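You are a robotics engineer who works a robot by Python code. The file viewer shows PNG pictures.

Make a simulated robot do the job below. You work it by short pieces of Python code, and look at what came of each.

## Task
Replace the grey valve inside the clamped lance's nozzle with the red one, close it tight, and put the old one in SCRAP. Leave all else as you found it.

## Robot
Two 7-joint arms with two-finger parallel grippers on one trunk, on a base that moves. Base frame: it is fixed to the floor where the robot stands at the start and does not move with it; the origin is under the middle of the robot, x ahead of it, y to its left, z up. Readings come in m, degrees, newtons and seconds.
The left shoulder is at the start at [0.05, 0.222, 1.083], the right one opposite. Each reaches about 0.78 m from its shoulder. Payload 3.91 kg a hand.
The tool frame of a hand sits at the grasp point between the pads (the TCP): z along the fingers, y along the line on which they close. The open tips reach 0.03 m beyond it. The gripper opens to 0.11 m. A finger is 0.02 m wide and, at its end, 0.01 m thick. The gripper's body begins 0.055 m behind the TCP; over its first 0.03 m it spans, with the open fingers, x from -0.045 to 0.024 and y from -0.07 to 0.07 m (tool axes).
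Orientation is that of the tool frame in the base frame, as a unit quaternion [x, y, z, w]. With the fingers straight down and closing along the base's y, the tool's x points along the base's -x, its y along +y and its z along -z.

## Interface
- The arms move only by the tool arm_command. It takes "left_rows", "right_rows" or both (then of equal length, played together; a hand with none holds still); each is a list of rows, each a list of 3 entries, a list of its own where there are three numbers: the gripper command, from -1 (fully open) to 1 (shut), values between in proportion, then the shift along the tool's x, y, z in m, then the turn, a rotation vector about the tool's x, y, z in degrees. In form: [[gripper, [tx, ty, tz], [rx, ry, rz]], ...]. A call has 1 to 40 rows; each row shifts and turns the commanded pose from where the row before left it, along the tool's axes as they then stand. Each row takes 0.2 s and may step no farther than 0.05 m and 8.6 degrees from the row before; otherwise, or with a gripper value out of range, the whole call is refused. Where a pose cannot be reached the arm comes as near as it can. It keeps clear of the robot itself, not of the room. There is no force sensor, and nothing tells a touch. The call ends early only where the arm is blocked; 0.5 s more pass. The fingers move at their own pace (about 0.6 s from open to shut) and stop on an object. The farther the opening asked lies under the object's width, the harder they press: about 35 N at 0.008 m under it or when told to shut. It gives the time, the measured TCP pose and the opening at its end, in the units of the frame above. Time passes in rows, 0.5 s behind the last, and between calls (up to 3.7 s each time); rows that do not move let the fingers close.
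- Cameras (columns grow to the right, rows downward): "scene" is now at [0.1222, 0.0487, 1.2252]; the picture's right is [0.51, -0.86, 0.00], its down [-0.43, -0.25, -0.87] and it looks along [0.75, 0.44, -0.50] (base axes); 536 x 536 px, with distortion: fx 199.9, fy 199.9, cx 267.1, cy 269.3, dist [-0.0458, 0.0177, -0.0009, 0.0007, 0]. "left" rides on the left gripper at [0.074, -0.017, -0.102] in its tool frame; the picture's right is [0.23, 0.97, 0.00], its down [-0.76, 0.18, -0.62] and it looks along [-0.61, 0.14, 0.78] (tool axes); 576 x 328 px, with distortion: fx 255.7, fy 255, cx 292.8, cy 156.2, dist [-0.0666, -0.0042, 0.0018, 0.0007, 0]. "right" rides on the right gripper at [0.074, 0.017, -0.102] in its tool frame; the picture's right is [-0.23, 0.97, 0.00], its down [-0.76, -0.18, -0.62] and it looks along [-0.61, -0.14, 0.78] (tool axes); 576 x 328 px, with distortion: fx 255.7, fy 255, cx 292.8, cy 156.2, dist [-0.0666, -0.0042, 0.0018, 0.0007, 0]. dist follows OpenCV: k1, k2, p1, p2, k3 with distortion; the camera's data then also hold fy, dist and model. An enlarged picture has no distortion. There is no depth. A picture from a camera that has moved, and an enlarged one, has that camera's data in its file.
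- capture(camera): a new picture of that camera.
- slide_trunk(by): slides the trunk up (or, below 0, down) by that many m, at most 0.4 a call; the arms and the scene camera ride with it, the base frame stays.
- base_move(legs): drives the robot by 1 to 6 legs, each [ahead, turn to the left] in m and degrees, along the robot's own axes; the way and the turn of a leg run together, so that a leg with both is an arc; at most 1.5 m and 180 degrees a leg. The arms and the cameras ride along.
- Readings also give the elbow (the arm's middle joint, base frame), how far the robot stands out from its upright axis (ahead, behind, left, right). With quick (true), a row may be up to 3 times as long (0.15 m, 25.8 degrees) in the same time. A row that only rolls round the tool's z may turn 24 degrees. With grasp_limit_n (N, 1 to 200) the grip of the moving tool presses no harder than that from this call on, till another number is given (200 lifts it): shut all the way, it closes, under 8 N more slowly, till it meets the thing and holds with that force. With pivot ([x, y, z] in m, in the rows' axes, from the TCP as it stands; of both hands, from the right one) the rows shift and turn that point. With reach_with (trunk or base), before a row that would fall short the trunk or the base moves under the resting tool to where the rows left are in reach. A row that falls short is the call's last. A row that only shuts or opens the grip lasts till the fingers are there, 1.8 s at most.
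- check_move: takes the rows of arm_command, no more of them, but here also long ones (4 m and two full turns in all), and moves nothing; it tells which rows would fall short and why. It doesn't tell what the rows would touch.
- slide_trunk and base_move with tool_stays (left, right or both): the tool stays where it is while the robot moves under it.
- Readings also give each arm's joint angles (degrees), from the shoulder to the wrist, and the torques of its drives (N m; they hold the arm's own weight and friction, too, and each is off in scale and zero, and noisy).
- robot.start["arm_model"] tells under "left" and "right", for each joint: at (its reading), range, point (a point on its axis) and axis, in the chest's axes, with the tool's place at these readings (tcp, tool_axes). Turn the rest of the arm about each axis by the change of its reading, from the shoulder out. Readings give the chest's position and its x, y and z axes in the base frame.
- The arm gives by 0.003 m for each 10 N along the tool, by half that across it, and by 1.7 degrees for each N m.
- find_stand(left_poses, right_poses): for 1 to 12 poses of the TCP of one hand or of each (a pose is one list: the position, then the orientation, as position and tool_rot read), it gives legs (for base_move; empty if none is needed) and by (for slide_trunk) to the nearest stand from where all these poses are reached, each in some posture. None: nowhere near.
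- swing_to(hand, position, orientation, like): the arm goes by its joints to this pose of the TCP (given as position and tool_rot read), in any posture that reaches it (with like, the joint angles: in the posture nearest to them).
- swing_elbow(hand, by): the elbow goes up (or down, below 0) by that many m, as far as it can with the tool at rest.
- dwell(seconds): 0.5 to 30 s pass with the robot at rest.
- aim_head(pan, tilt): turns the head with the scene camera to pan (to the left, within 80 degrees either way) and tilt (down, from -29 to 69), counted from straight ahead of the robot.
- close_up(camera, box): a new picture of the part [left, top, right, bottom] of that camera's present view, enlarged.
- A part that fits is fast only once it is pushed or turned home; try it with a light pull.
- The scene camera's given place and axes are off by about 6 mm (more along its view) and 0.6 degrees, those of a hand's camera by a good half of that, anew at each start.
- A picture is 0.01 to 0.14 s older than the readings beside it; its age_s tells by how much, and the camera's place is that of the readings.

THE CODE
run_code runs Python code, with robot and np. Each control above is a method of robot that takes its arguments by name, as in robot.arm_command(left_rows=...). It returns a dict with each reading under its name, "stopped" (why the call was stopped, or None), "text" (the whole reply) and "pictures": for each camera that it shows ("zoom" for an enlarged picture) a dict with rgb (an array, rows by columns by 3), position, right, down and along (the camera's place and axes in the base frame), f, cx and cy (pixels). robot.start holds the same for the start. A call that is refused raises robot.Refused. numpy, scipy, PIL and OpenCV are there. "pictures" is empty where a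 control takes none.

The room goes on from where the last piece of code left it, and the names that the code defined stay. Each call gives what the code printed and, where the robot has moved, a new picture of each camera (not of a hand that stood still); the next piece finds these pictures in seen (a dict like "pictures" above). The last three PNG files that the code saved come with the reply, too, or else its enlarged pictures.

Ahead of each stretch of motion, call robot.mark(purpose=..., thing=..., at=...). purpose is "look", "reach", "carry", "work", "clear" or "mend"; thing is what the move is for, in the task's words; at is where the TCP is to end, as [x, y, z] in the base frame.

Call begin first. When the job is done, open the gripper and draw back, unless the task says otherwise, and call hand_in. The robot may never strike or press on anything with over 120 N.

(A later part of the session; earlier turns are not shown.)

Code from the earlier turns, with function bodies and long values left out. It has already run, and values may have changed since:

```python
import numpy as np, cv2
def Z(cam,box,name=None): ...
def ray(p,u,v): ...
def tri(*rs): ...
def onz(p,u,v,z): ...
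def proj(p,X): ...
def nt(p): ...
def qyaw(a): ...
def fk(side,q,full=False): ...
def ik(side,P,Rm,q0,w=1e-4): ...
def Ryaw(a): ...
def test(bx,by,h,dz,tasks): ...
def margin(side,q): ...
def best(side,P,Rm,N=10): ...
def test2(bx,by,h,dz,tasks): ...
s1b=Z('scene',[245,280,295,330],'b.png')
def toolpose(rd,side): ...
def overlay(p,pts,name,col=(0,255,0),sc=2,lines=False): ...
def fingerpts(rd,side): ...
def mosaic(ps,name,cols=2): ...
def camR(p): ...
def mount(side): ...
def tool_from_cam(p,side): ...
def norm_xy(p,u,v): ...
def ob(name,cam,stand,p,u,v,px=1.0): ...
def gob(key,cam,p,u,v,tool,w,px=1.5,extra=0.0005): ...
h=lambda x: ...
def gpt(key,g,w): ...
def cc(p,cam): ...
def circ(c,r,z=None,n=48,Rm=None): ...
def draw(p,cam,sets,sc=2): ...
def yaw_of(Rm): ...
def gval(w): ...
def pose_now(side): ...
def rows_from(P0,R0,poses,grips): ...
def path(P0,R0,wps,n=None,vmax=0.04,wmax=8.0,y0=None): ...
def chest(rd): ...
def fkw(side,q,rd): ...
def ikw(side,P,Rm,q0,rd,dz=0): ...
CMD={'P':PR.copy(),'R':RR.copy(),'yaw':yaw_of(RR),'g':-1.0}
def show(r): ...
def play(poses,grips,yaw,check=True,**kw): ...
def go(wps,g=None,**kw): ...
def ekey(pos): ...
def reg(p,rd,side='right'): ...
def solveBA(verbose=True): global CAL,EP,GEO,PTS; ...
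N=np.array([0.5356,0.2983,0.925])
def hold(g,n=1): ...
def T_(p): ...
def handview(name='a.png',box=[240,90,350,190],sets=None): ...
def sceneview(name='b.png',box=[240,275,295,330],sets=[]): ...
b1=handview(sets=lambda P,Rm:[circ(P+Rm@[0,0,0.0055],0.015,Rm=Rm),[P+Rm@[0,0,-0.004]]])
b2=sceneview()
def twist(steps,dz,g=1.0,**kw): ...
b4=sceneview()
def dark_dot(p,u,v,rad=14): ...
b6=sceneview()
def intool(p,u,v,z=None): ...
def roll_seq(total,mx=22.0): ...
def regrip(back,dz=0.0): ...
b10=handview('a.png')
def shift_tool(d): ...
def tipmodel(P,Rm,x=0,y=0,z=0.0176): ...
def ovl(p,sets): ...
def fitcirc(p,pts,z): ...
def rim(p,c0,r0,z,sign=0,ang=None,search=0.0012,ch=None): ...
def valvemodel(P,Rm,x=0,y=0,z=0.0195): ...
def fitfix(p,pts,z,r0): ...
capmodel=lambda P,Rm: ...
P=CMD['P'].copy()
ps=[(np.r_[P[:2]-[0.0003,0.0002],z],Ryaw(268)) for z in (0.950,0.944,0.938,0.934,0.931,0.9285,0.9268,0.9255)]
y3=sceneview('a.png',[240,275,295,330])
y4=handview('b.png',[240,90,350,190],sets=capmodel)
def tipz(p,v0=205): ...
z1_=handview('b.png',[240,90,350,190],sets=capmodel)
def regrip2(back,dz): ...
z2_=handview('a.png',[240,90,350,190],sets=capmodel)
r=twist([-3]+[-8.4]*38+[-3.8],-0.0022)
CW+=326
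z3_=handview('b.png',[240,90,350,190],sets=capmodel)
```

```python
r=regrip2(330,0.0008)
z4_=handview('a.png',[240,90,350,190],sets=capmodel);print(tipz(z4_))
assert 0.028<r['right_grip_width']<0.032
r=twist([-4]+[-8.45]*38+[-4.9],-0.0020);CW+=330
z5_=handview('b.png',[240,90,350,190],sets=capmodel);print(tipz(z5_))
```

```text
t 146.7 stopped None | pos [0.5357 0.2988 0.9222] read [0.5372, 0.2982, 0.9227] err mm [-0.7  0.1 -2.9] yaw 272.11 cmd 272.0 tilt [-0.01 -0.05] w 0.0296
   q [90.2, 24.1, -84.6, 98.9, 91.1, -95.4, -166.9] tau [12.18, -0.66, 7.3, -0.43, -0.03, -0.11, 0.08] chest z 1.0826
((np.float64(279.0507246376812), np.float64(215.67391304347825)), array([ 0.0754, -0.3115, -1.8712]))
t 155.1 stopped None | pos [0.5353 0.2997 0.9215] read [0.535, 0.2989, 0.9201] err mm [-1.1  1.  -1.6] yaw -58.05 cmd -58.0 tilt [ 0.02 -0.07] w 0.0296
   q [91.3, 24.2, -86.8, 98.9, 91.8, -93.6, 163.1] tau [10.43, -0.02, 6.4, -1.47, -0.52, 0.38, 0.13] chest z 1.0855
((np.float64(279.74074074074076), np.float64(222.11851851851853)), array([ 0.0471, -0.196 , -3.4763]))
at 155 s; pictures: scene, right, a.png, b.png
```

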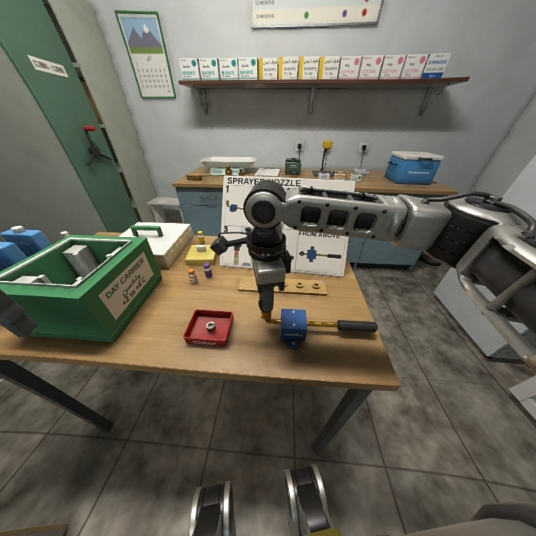

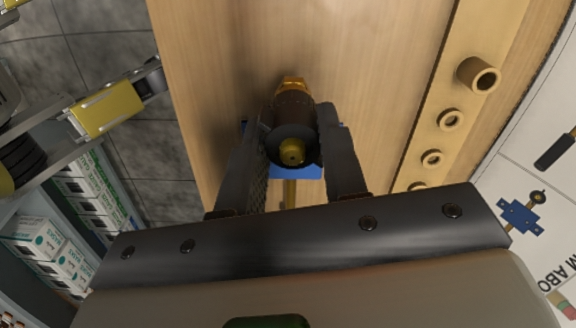

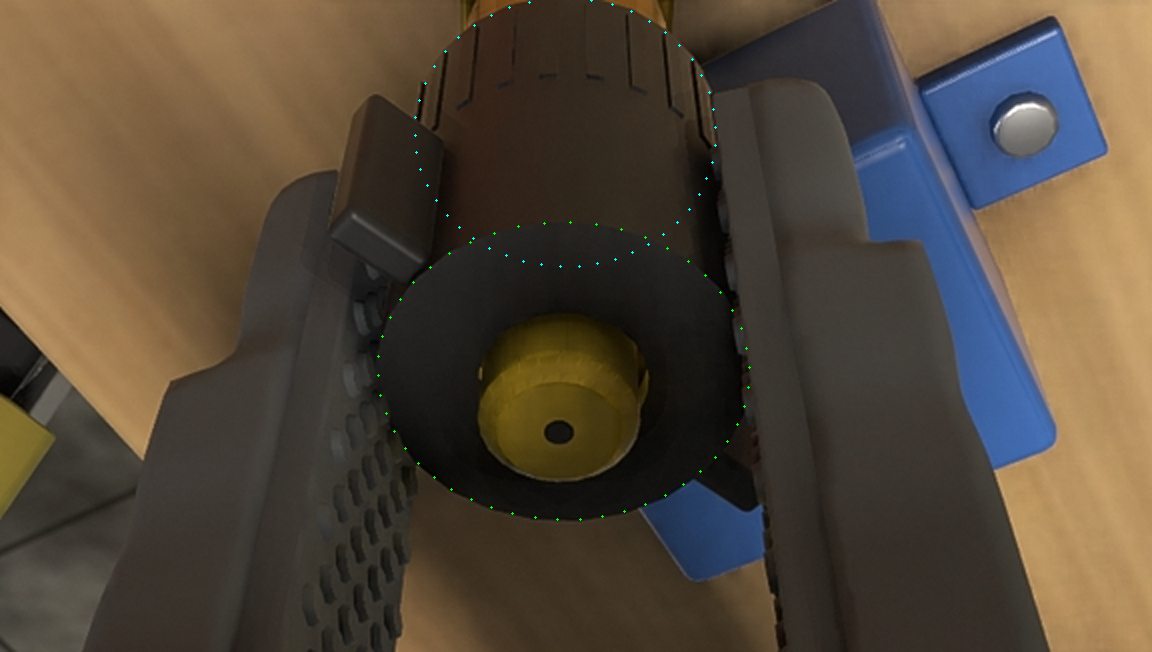

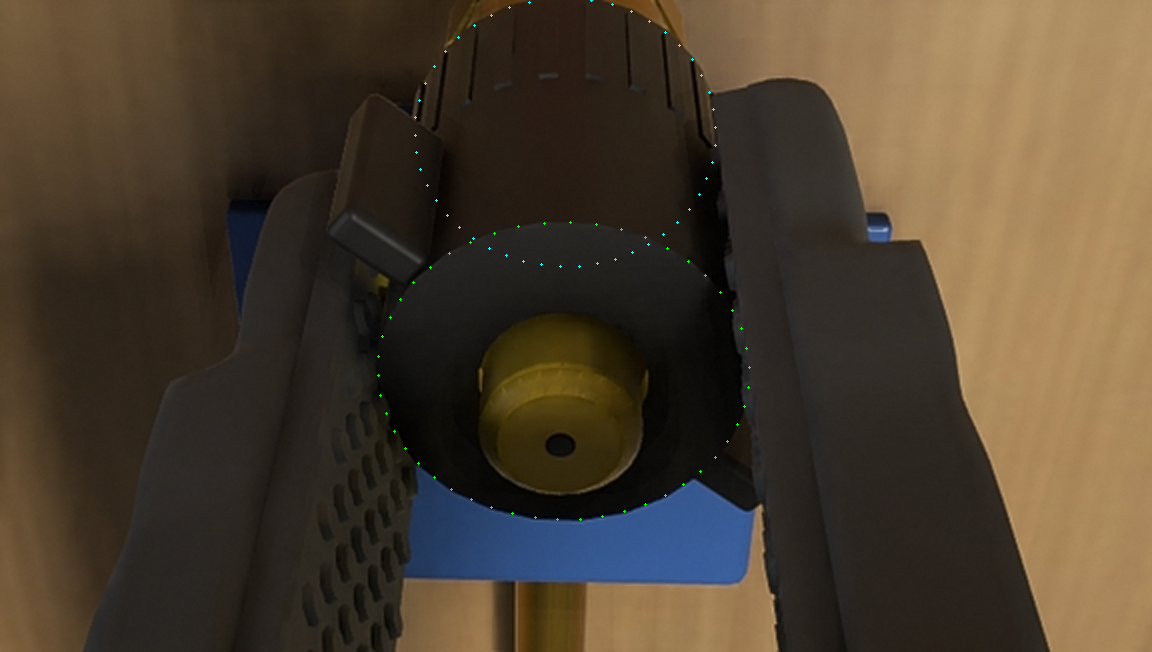

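```python
r=regrip2(252,0.0006)
z6_=handview('a.png',[240,90,350,190],sets=capmodel);print(tipz(z6_))
assert 0.028<r['right_grip_width']<0.032
r=twist([-4]+[-8.4]*22+[-6,-5,-4],-0.0012);CW+=203.8
z7_=handview('b.png',[240,90,350,190],sets=capmodel);print(tipz(z7_))
z8_=sceneview('c.png')
```

```text
t 159.3 stopped None | pos [0.5362 0.2982 0.9195] read [0.5362, 0.2973, 0.9183] err mm [-0.2 -0.5 -4.2] yaw 194.02 cmd 194.0 tilt [ 0.21 -0.2 ] w 0.0304
   q [89.4, 24.0, -84.6, 98.9, 90.3, -95.4, -88.9] tau [12.1, -0.51, 7.72, 0.13, -0.11, 0.57, 0.13] chest z 1.0852
((np.float64(279.5793103448276), np.float64(230.35862068965517)), array([ 0.0501, -0.2081, -5.4876]))
t 165.0 stopped None | pos [0.5348 0.2976 0.9195] read [0.5357, 0.2973, 0.9179] err mm [-1.6 -1.1 -3. ] yaw -9.67 cmd -9.8 tilt [-0.19 -0.05] w 0.0296
   q [90.7, 24.2, -86.5, 99.1, 91.4, -93.8, 114.8] tau [11.88, -1.06, 7.88, -0.25, -0.1, 0.6, 0.39] chest z 1.0842
((np.float64(282.0507246376812), np.float64(230.0144927536232)), array([-0.0384,  0.1629, -5.3996]))
at 165 s; pictures: scene, right, a.png, b.png, c.png
```

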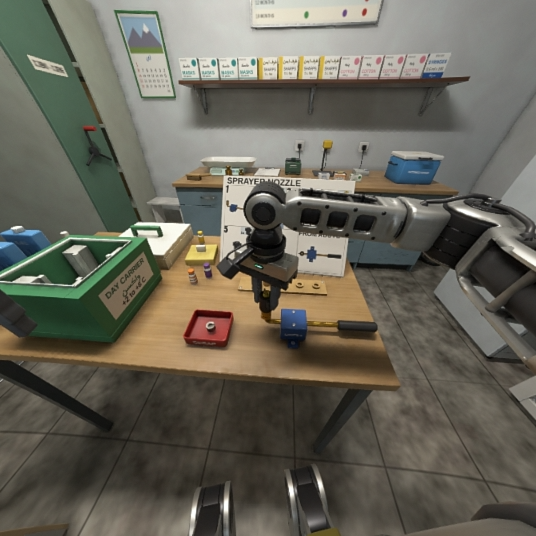

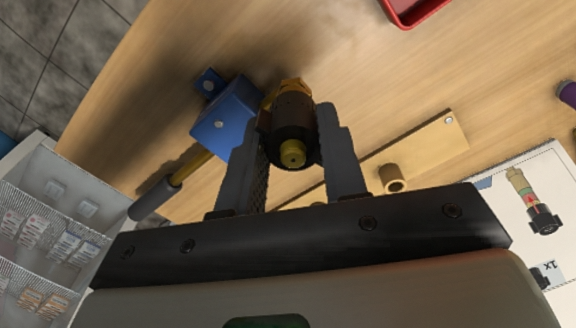

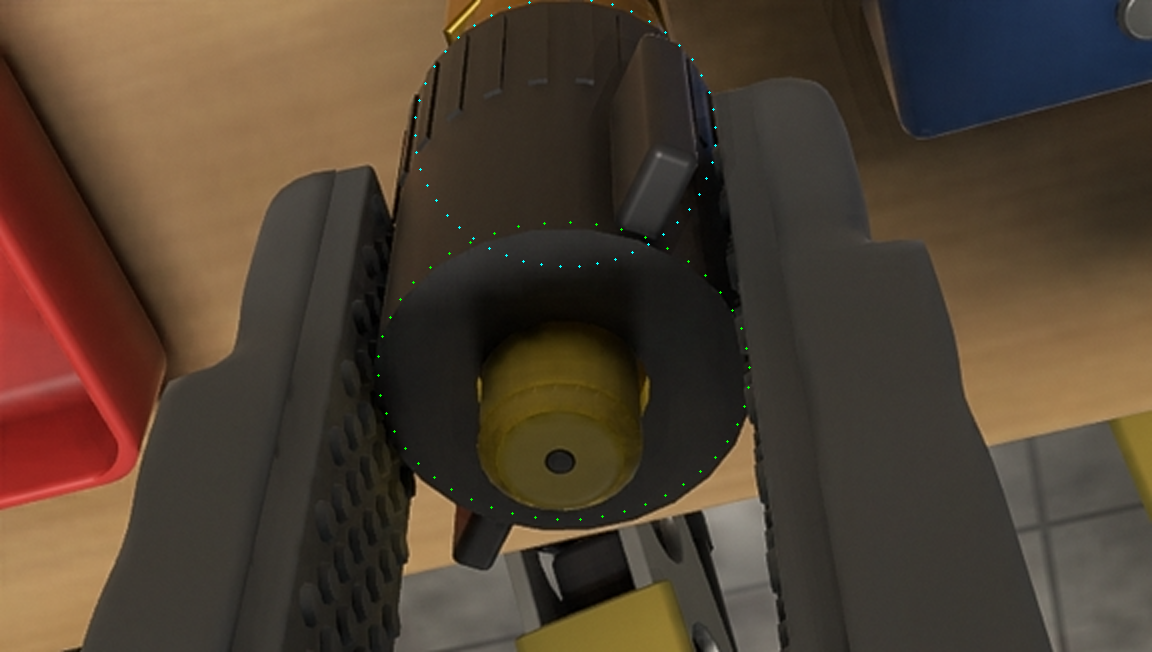

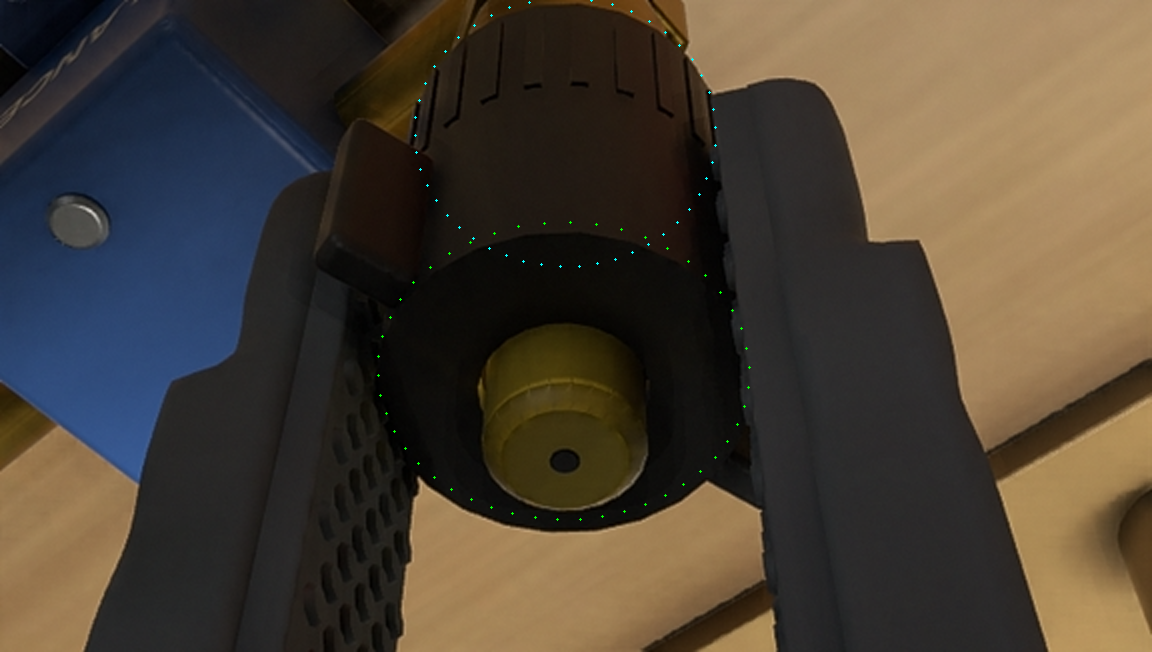

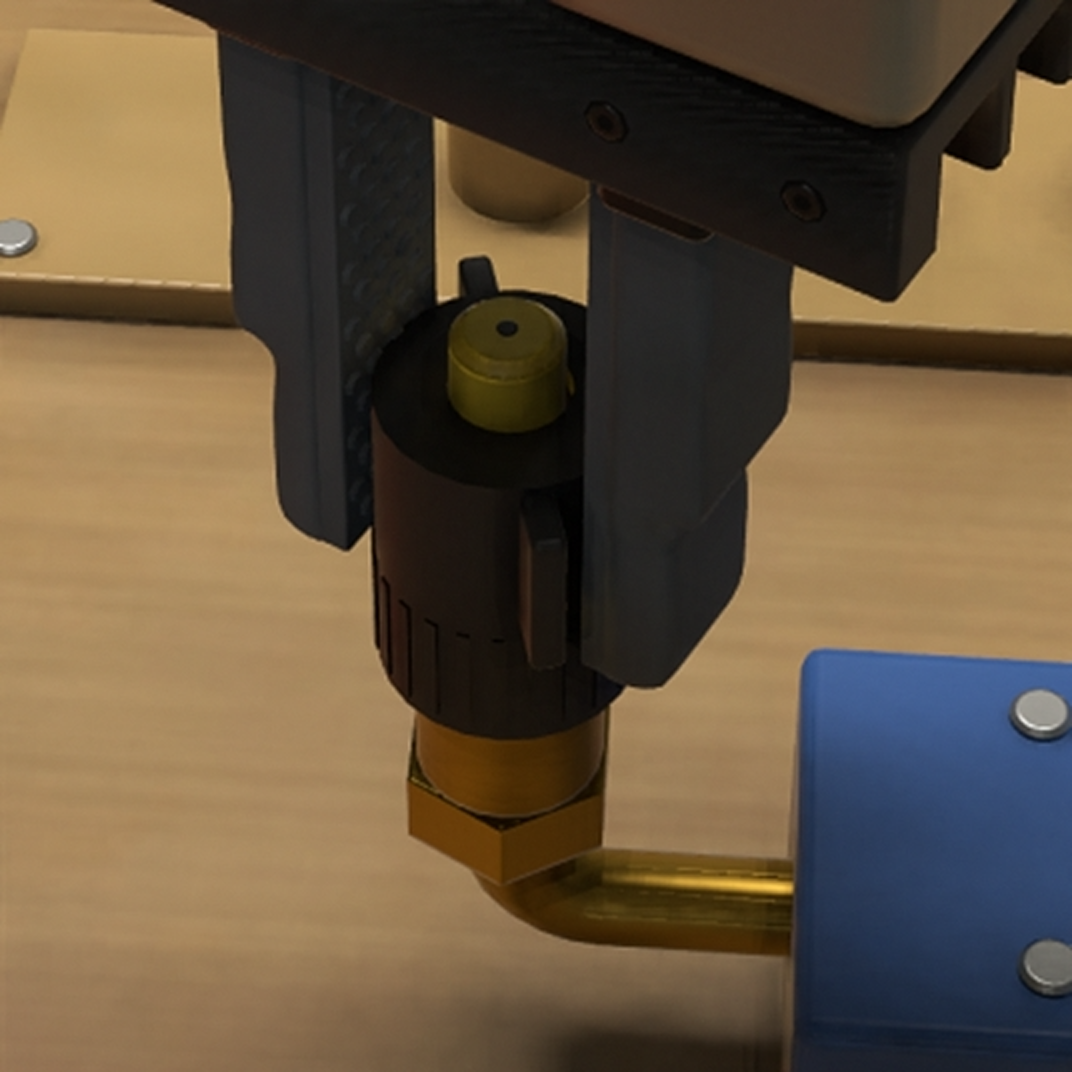

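```python
def heights(p,label):
    q=cc(p,'scene');d=q['position'][:2]-N[:2];d/=np.linalg.norm(d)
    img=p['rgb'].astype(np.float32)
    def prof(rad,zs,lat=0.0):
        l=np.array([-d[1],d[0]]);xy=N[:2]+d*np.sqrt(rad**2-lat**2)+l*lat
        uv=proj(q,np.c_[np.full(len(zs),xy[0]),np.full(len(zs),xy[1]),zs]).astype(np.float32)
        return cv2.remap(img,uv[None,:,0],uv[None,:,1],cv2.INTER_CUBIC)[0]
    zs=np.arange(0.868,0.882,0.00005)
    v=np.mean([prof(0.015,zs,l)[:,0] for l in (-0.002,-0.001,0,0.001,0.002)],0)
    th=(v[:40].mean()+v[-40:].mean())/2;zc=zs[np.argmax(v<th)]
    zs2=np.arange(0.835,0.852,0.00005)
    v2=np.mean([prof(0.0125,zs2,l)[:,2] for l in (-0.008,-0.007,-0.006)],0)
    return label,round(zc,5),zs2,v2
def scr(p):
    q=cc(p,'scene');uv=proj(q,PTS['far'])[0];g=p['rgb'].astype(float)
    m=(g[:,:,0]>0.8*g[:,:,2])&(g[:,:,0]>110);yy,xx=np.mgrid[:m.shape[0],:m.shape[1]]
    m&=(np.hypot(xx-uv[0],yy-uv[1])<22)
    return yy[m].mean()-uv[1]
for p,l in ((s1b,'start'),(b2,'start, gripped'),(b4,'+90'),(b6,'+320'),(y3,'on thread start'),(z8_,'now')):
    a=heights(p,l);print(a[:2],'ref px',round(scr(p),2),'f',p['f'], 'corrected',round(a[1]+scr(p)*0.414/p['f']/0.68,5))
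def crop(p,c):
    uv=proj(cc(p,'scene'),[N[0],N[1],0.885])[0];M=np.float32([[3,0,300-3*uv[0]],[0,3,500-3*uv[1]]])
    return cv2.warpAffine((255*(p['rgb']/255.)**0.6).astype(np.uint8),M,(600,1000),flags=cv2.INTER_CUBIC)
mosaic([crop(b2,0),crop(z8_,0)],'a.png')
```

```text
('start', np.float64(0.87345)) ref px -0.05 f 2127.0 corrected 0.87343
('start, gripped', np.float64(0.87345)) ref px -0.59 f 1934.2 corrected 0.87327
('+90', np.float64(0.87415)) ref px -0.8 f 1934.2 corrected 0.8739
('+320', np.float64(0.87535)) ref px -0.64 f 1934.2 corrected 0.87515
('on thread start', np.float64(0.87955)) ref px -0.81 f 1934.2 corrected 0.87929
('now', np.float64(0.87345)) ref px -0.65 f 1934.2 corrected 0.87324
at 165 s; pictures: a.png
```

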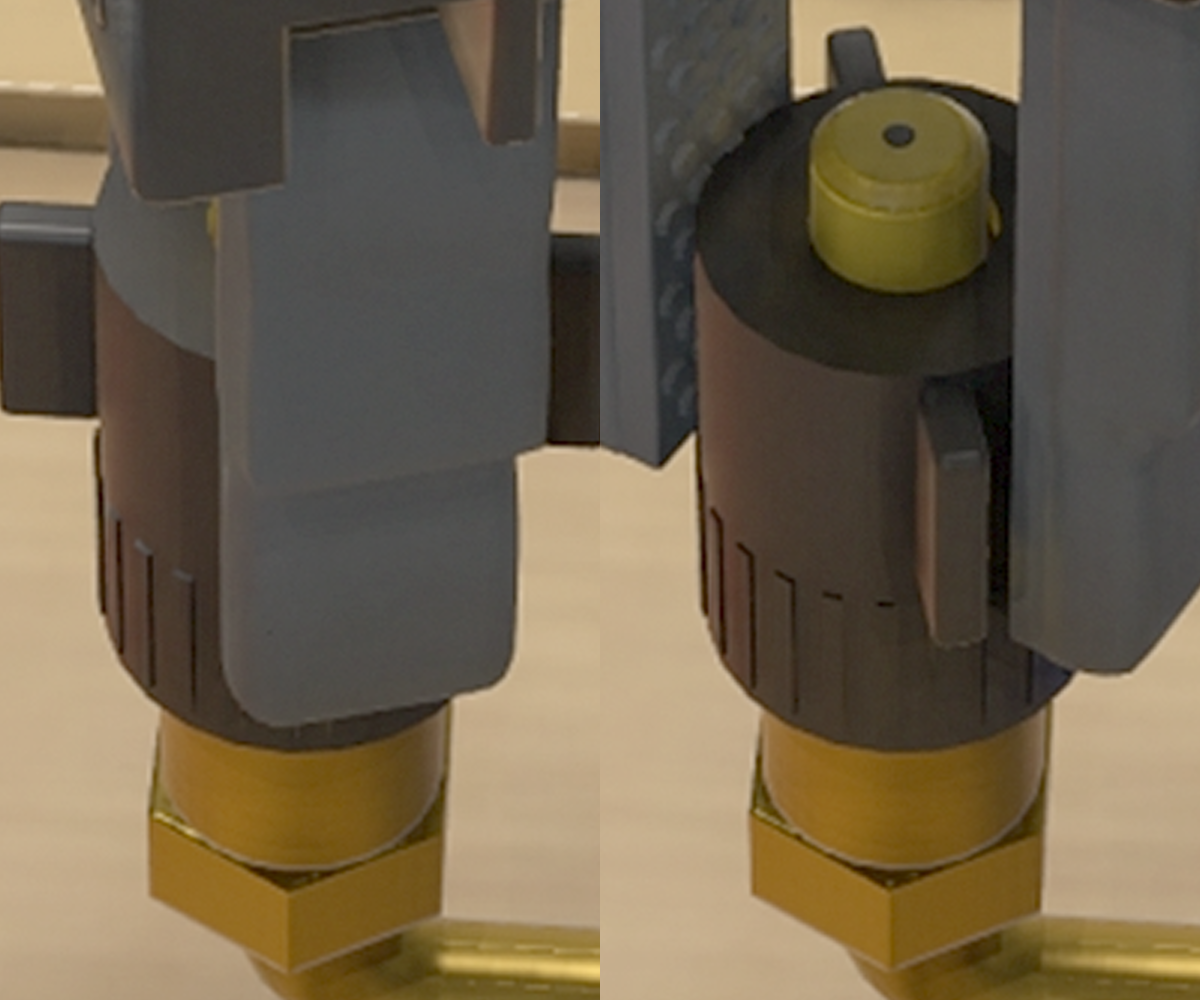

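```python
end=np.array([0.52,0.16,1.04])
robot.mark(purpose='clear',thing='nozzle cap',at=end.tolist())
P=CMD['P'].copy();y=CMD['yaw']
ps=[(P,Ryaw(y))]+[(P+[0,0,z],Ryaw(y)) for z in (0.008,0.025)]
ps+=path(ps[-1][0],Ryaw(y),[(P+[0,-0.004,0.062],y+2),(P+[-0.006,-0.06,0.105],8),(end,18)],y0=y,vmax=0.03)
r=play(ps,[gval(0.07)]*3+[-1.0]*(len(ps)-3),18)
fa=sceneview('a.png',[240,275,295,330]);print(heights(fa,'end')[:2],scr(fa))
fb=sceneview('b.png',[170,230,390,380])
```

```text
t 167.6 stopped None | pos [0.518  0.1577 1.0377] read [0.519, 0.1583, 1.0368] err mm [-2.  -2.3 -2.3] yaw 17.86 cmd 18 tilt [0.04 0.16] w 0.1094
   q [107.8, 48.3, -79.7, 119.9, 112.6, -103.9, 87.8] tau [8.78, -0.59, 6.5, -1.79, -0.16, 0.12, 0.15] chest z 1.082
('end', np.float64(0.87345)) -0.19638627116034968
at 168 s; pictures: scene, right, a.png, b.png
```

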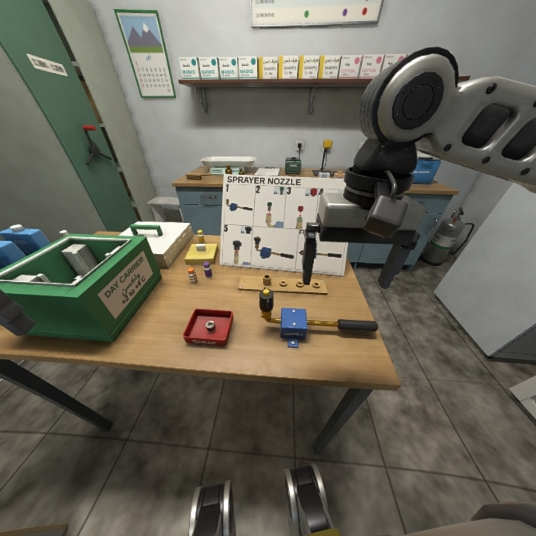

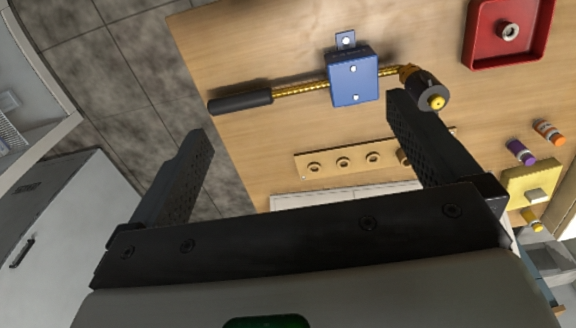

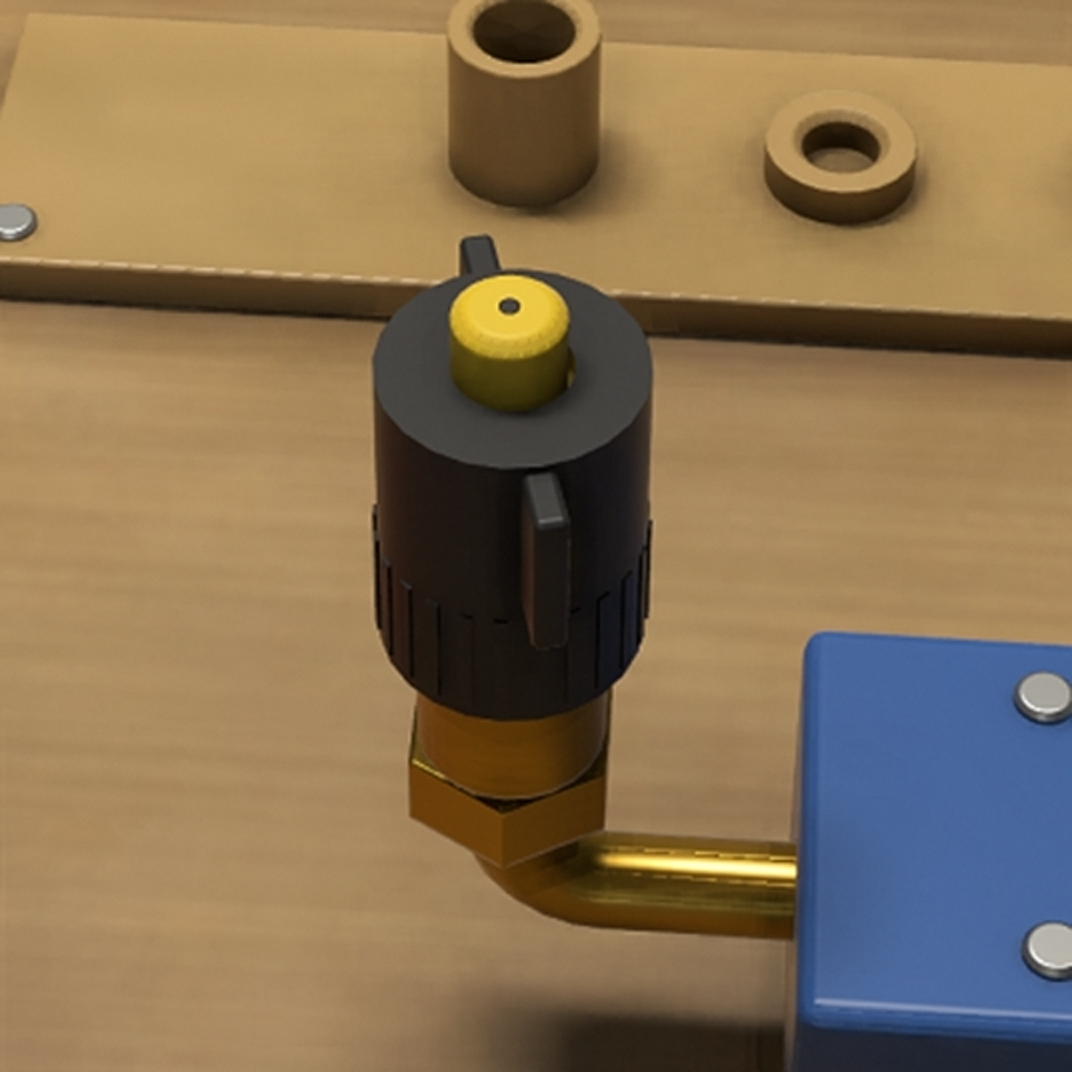

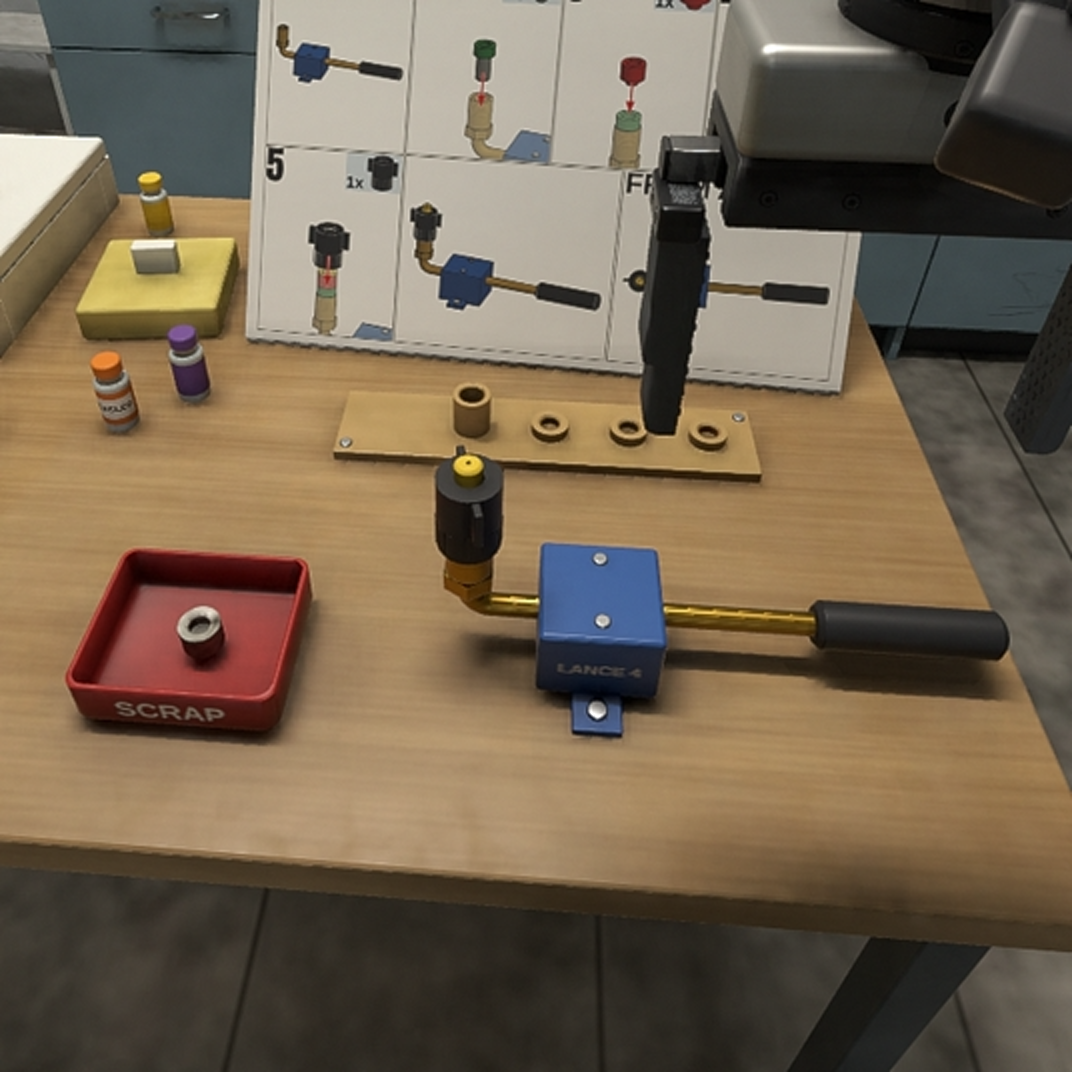

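Request:
hand_in()

```text
Handed in.
```

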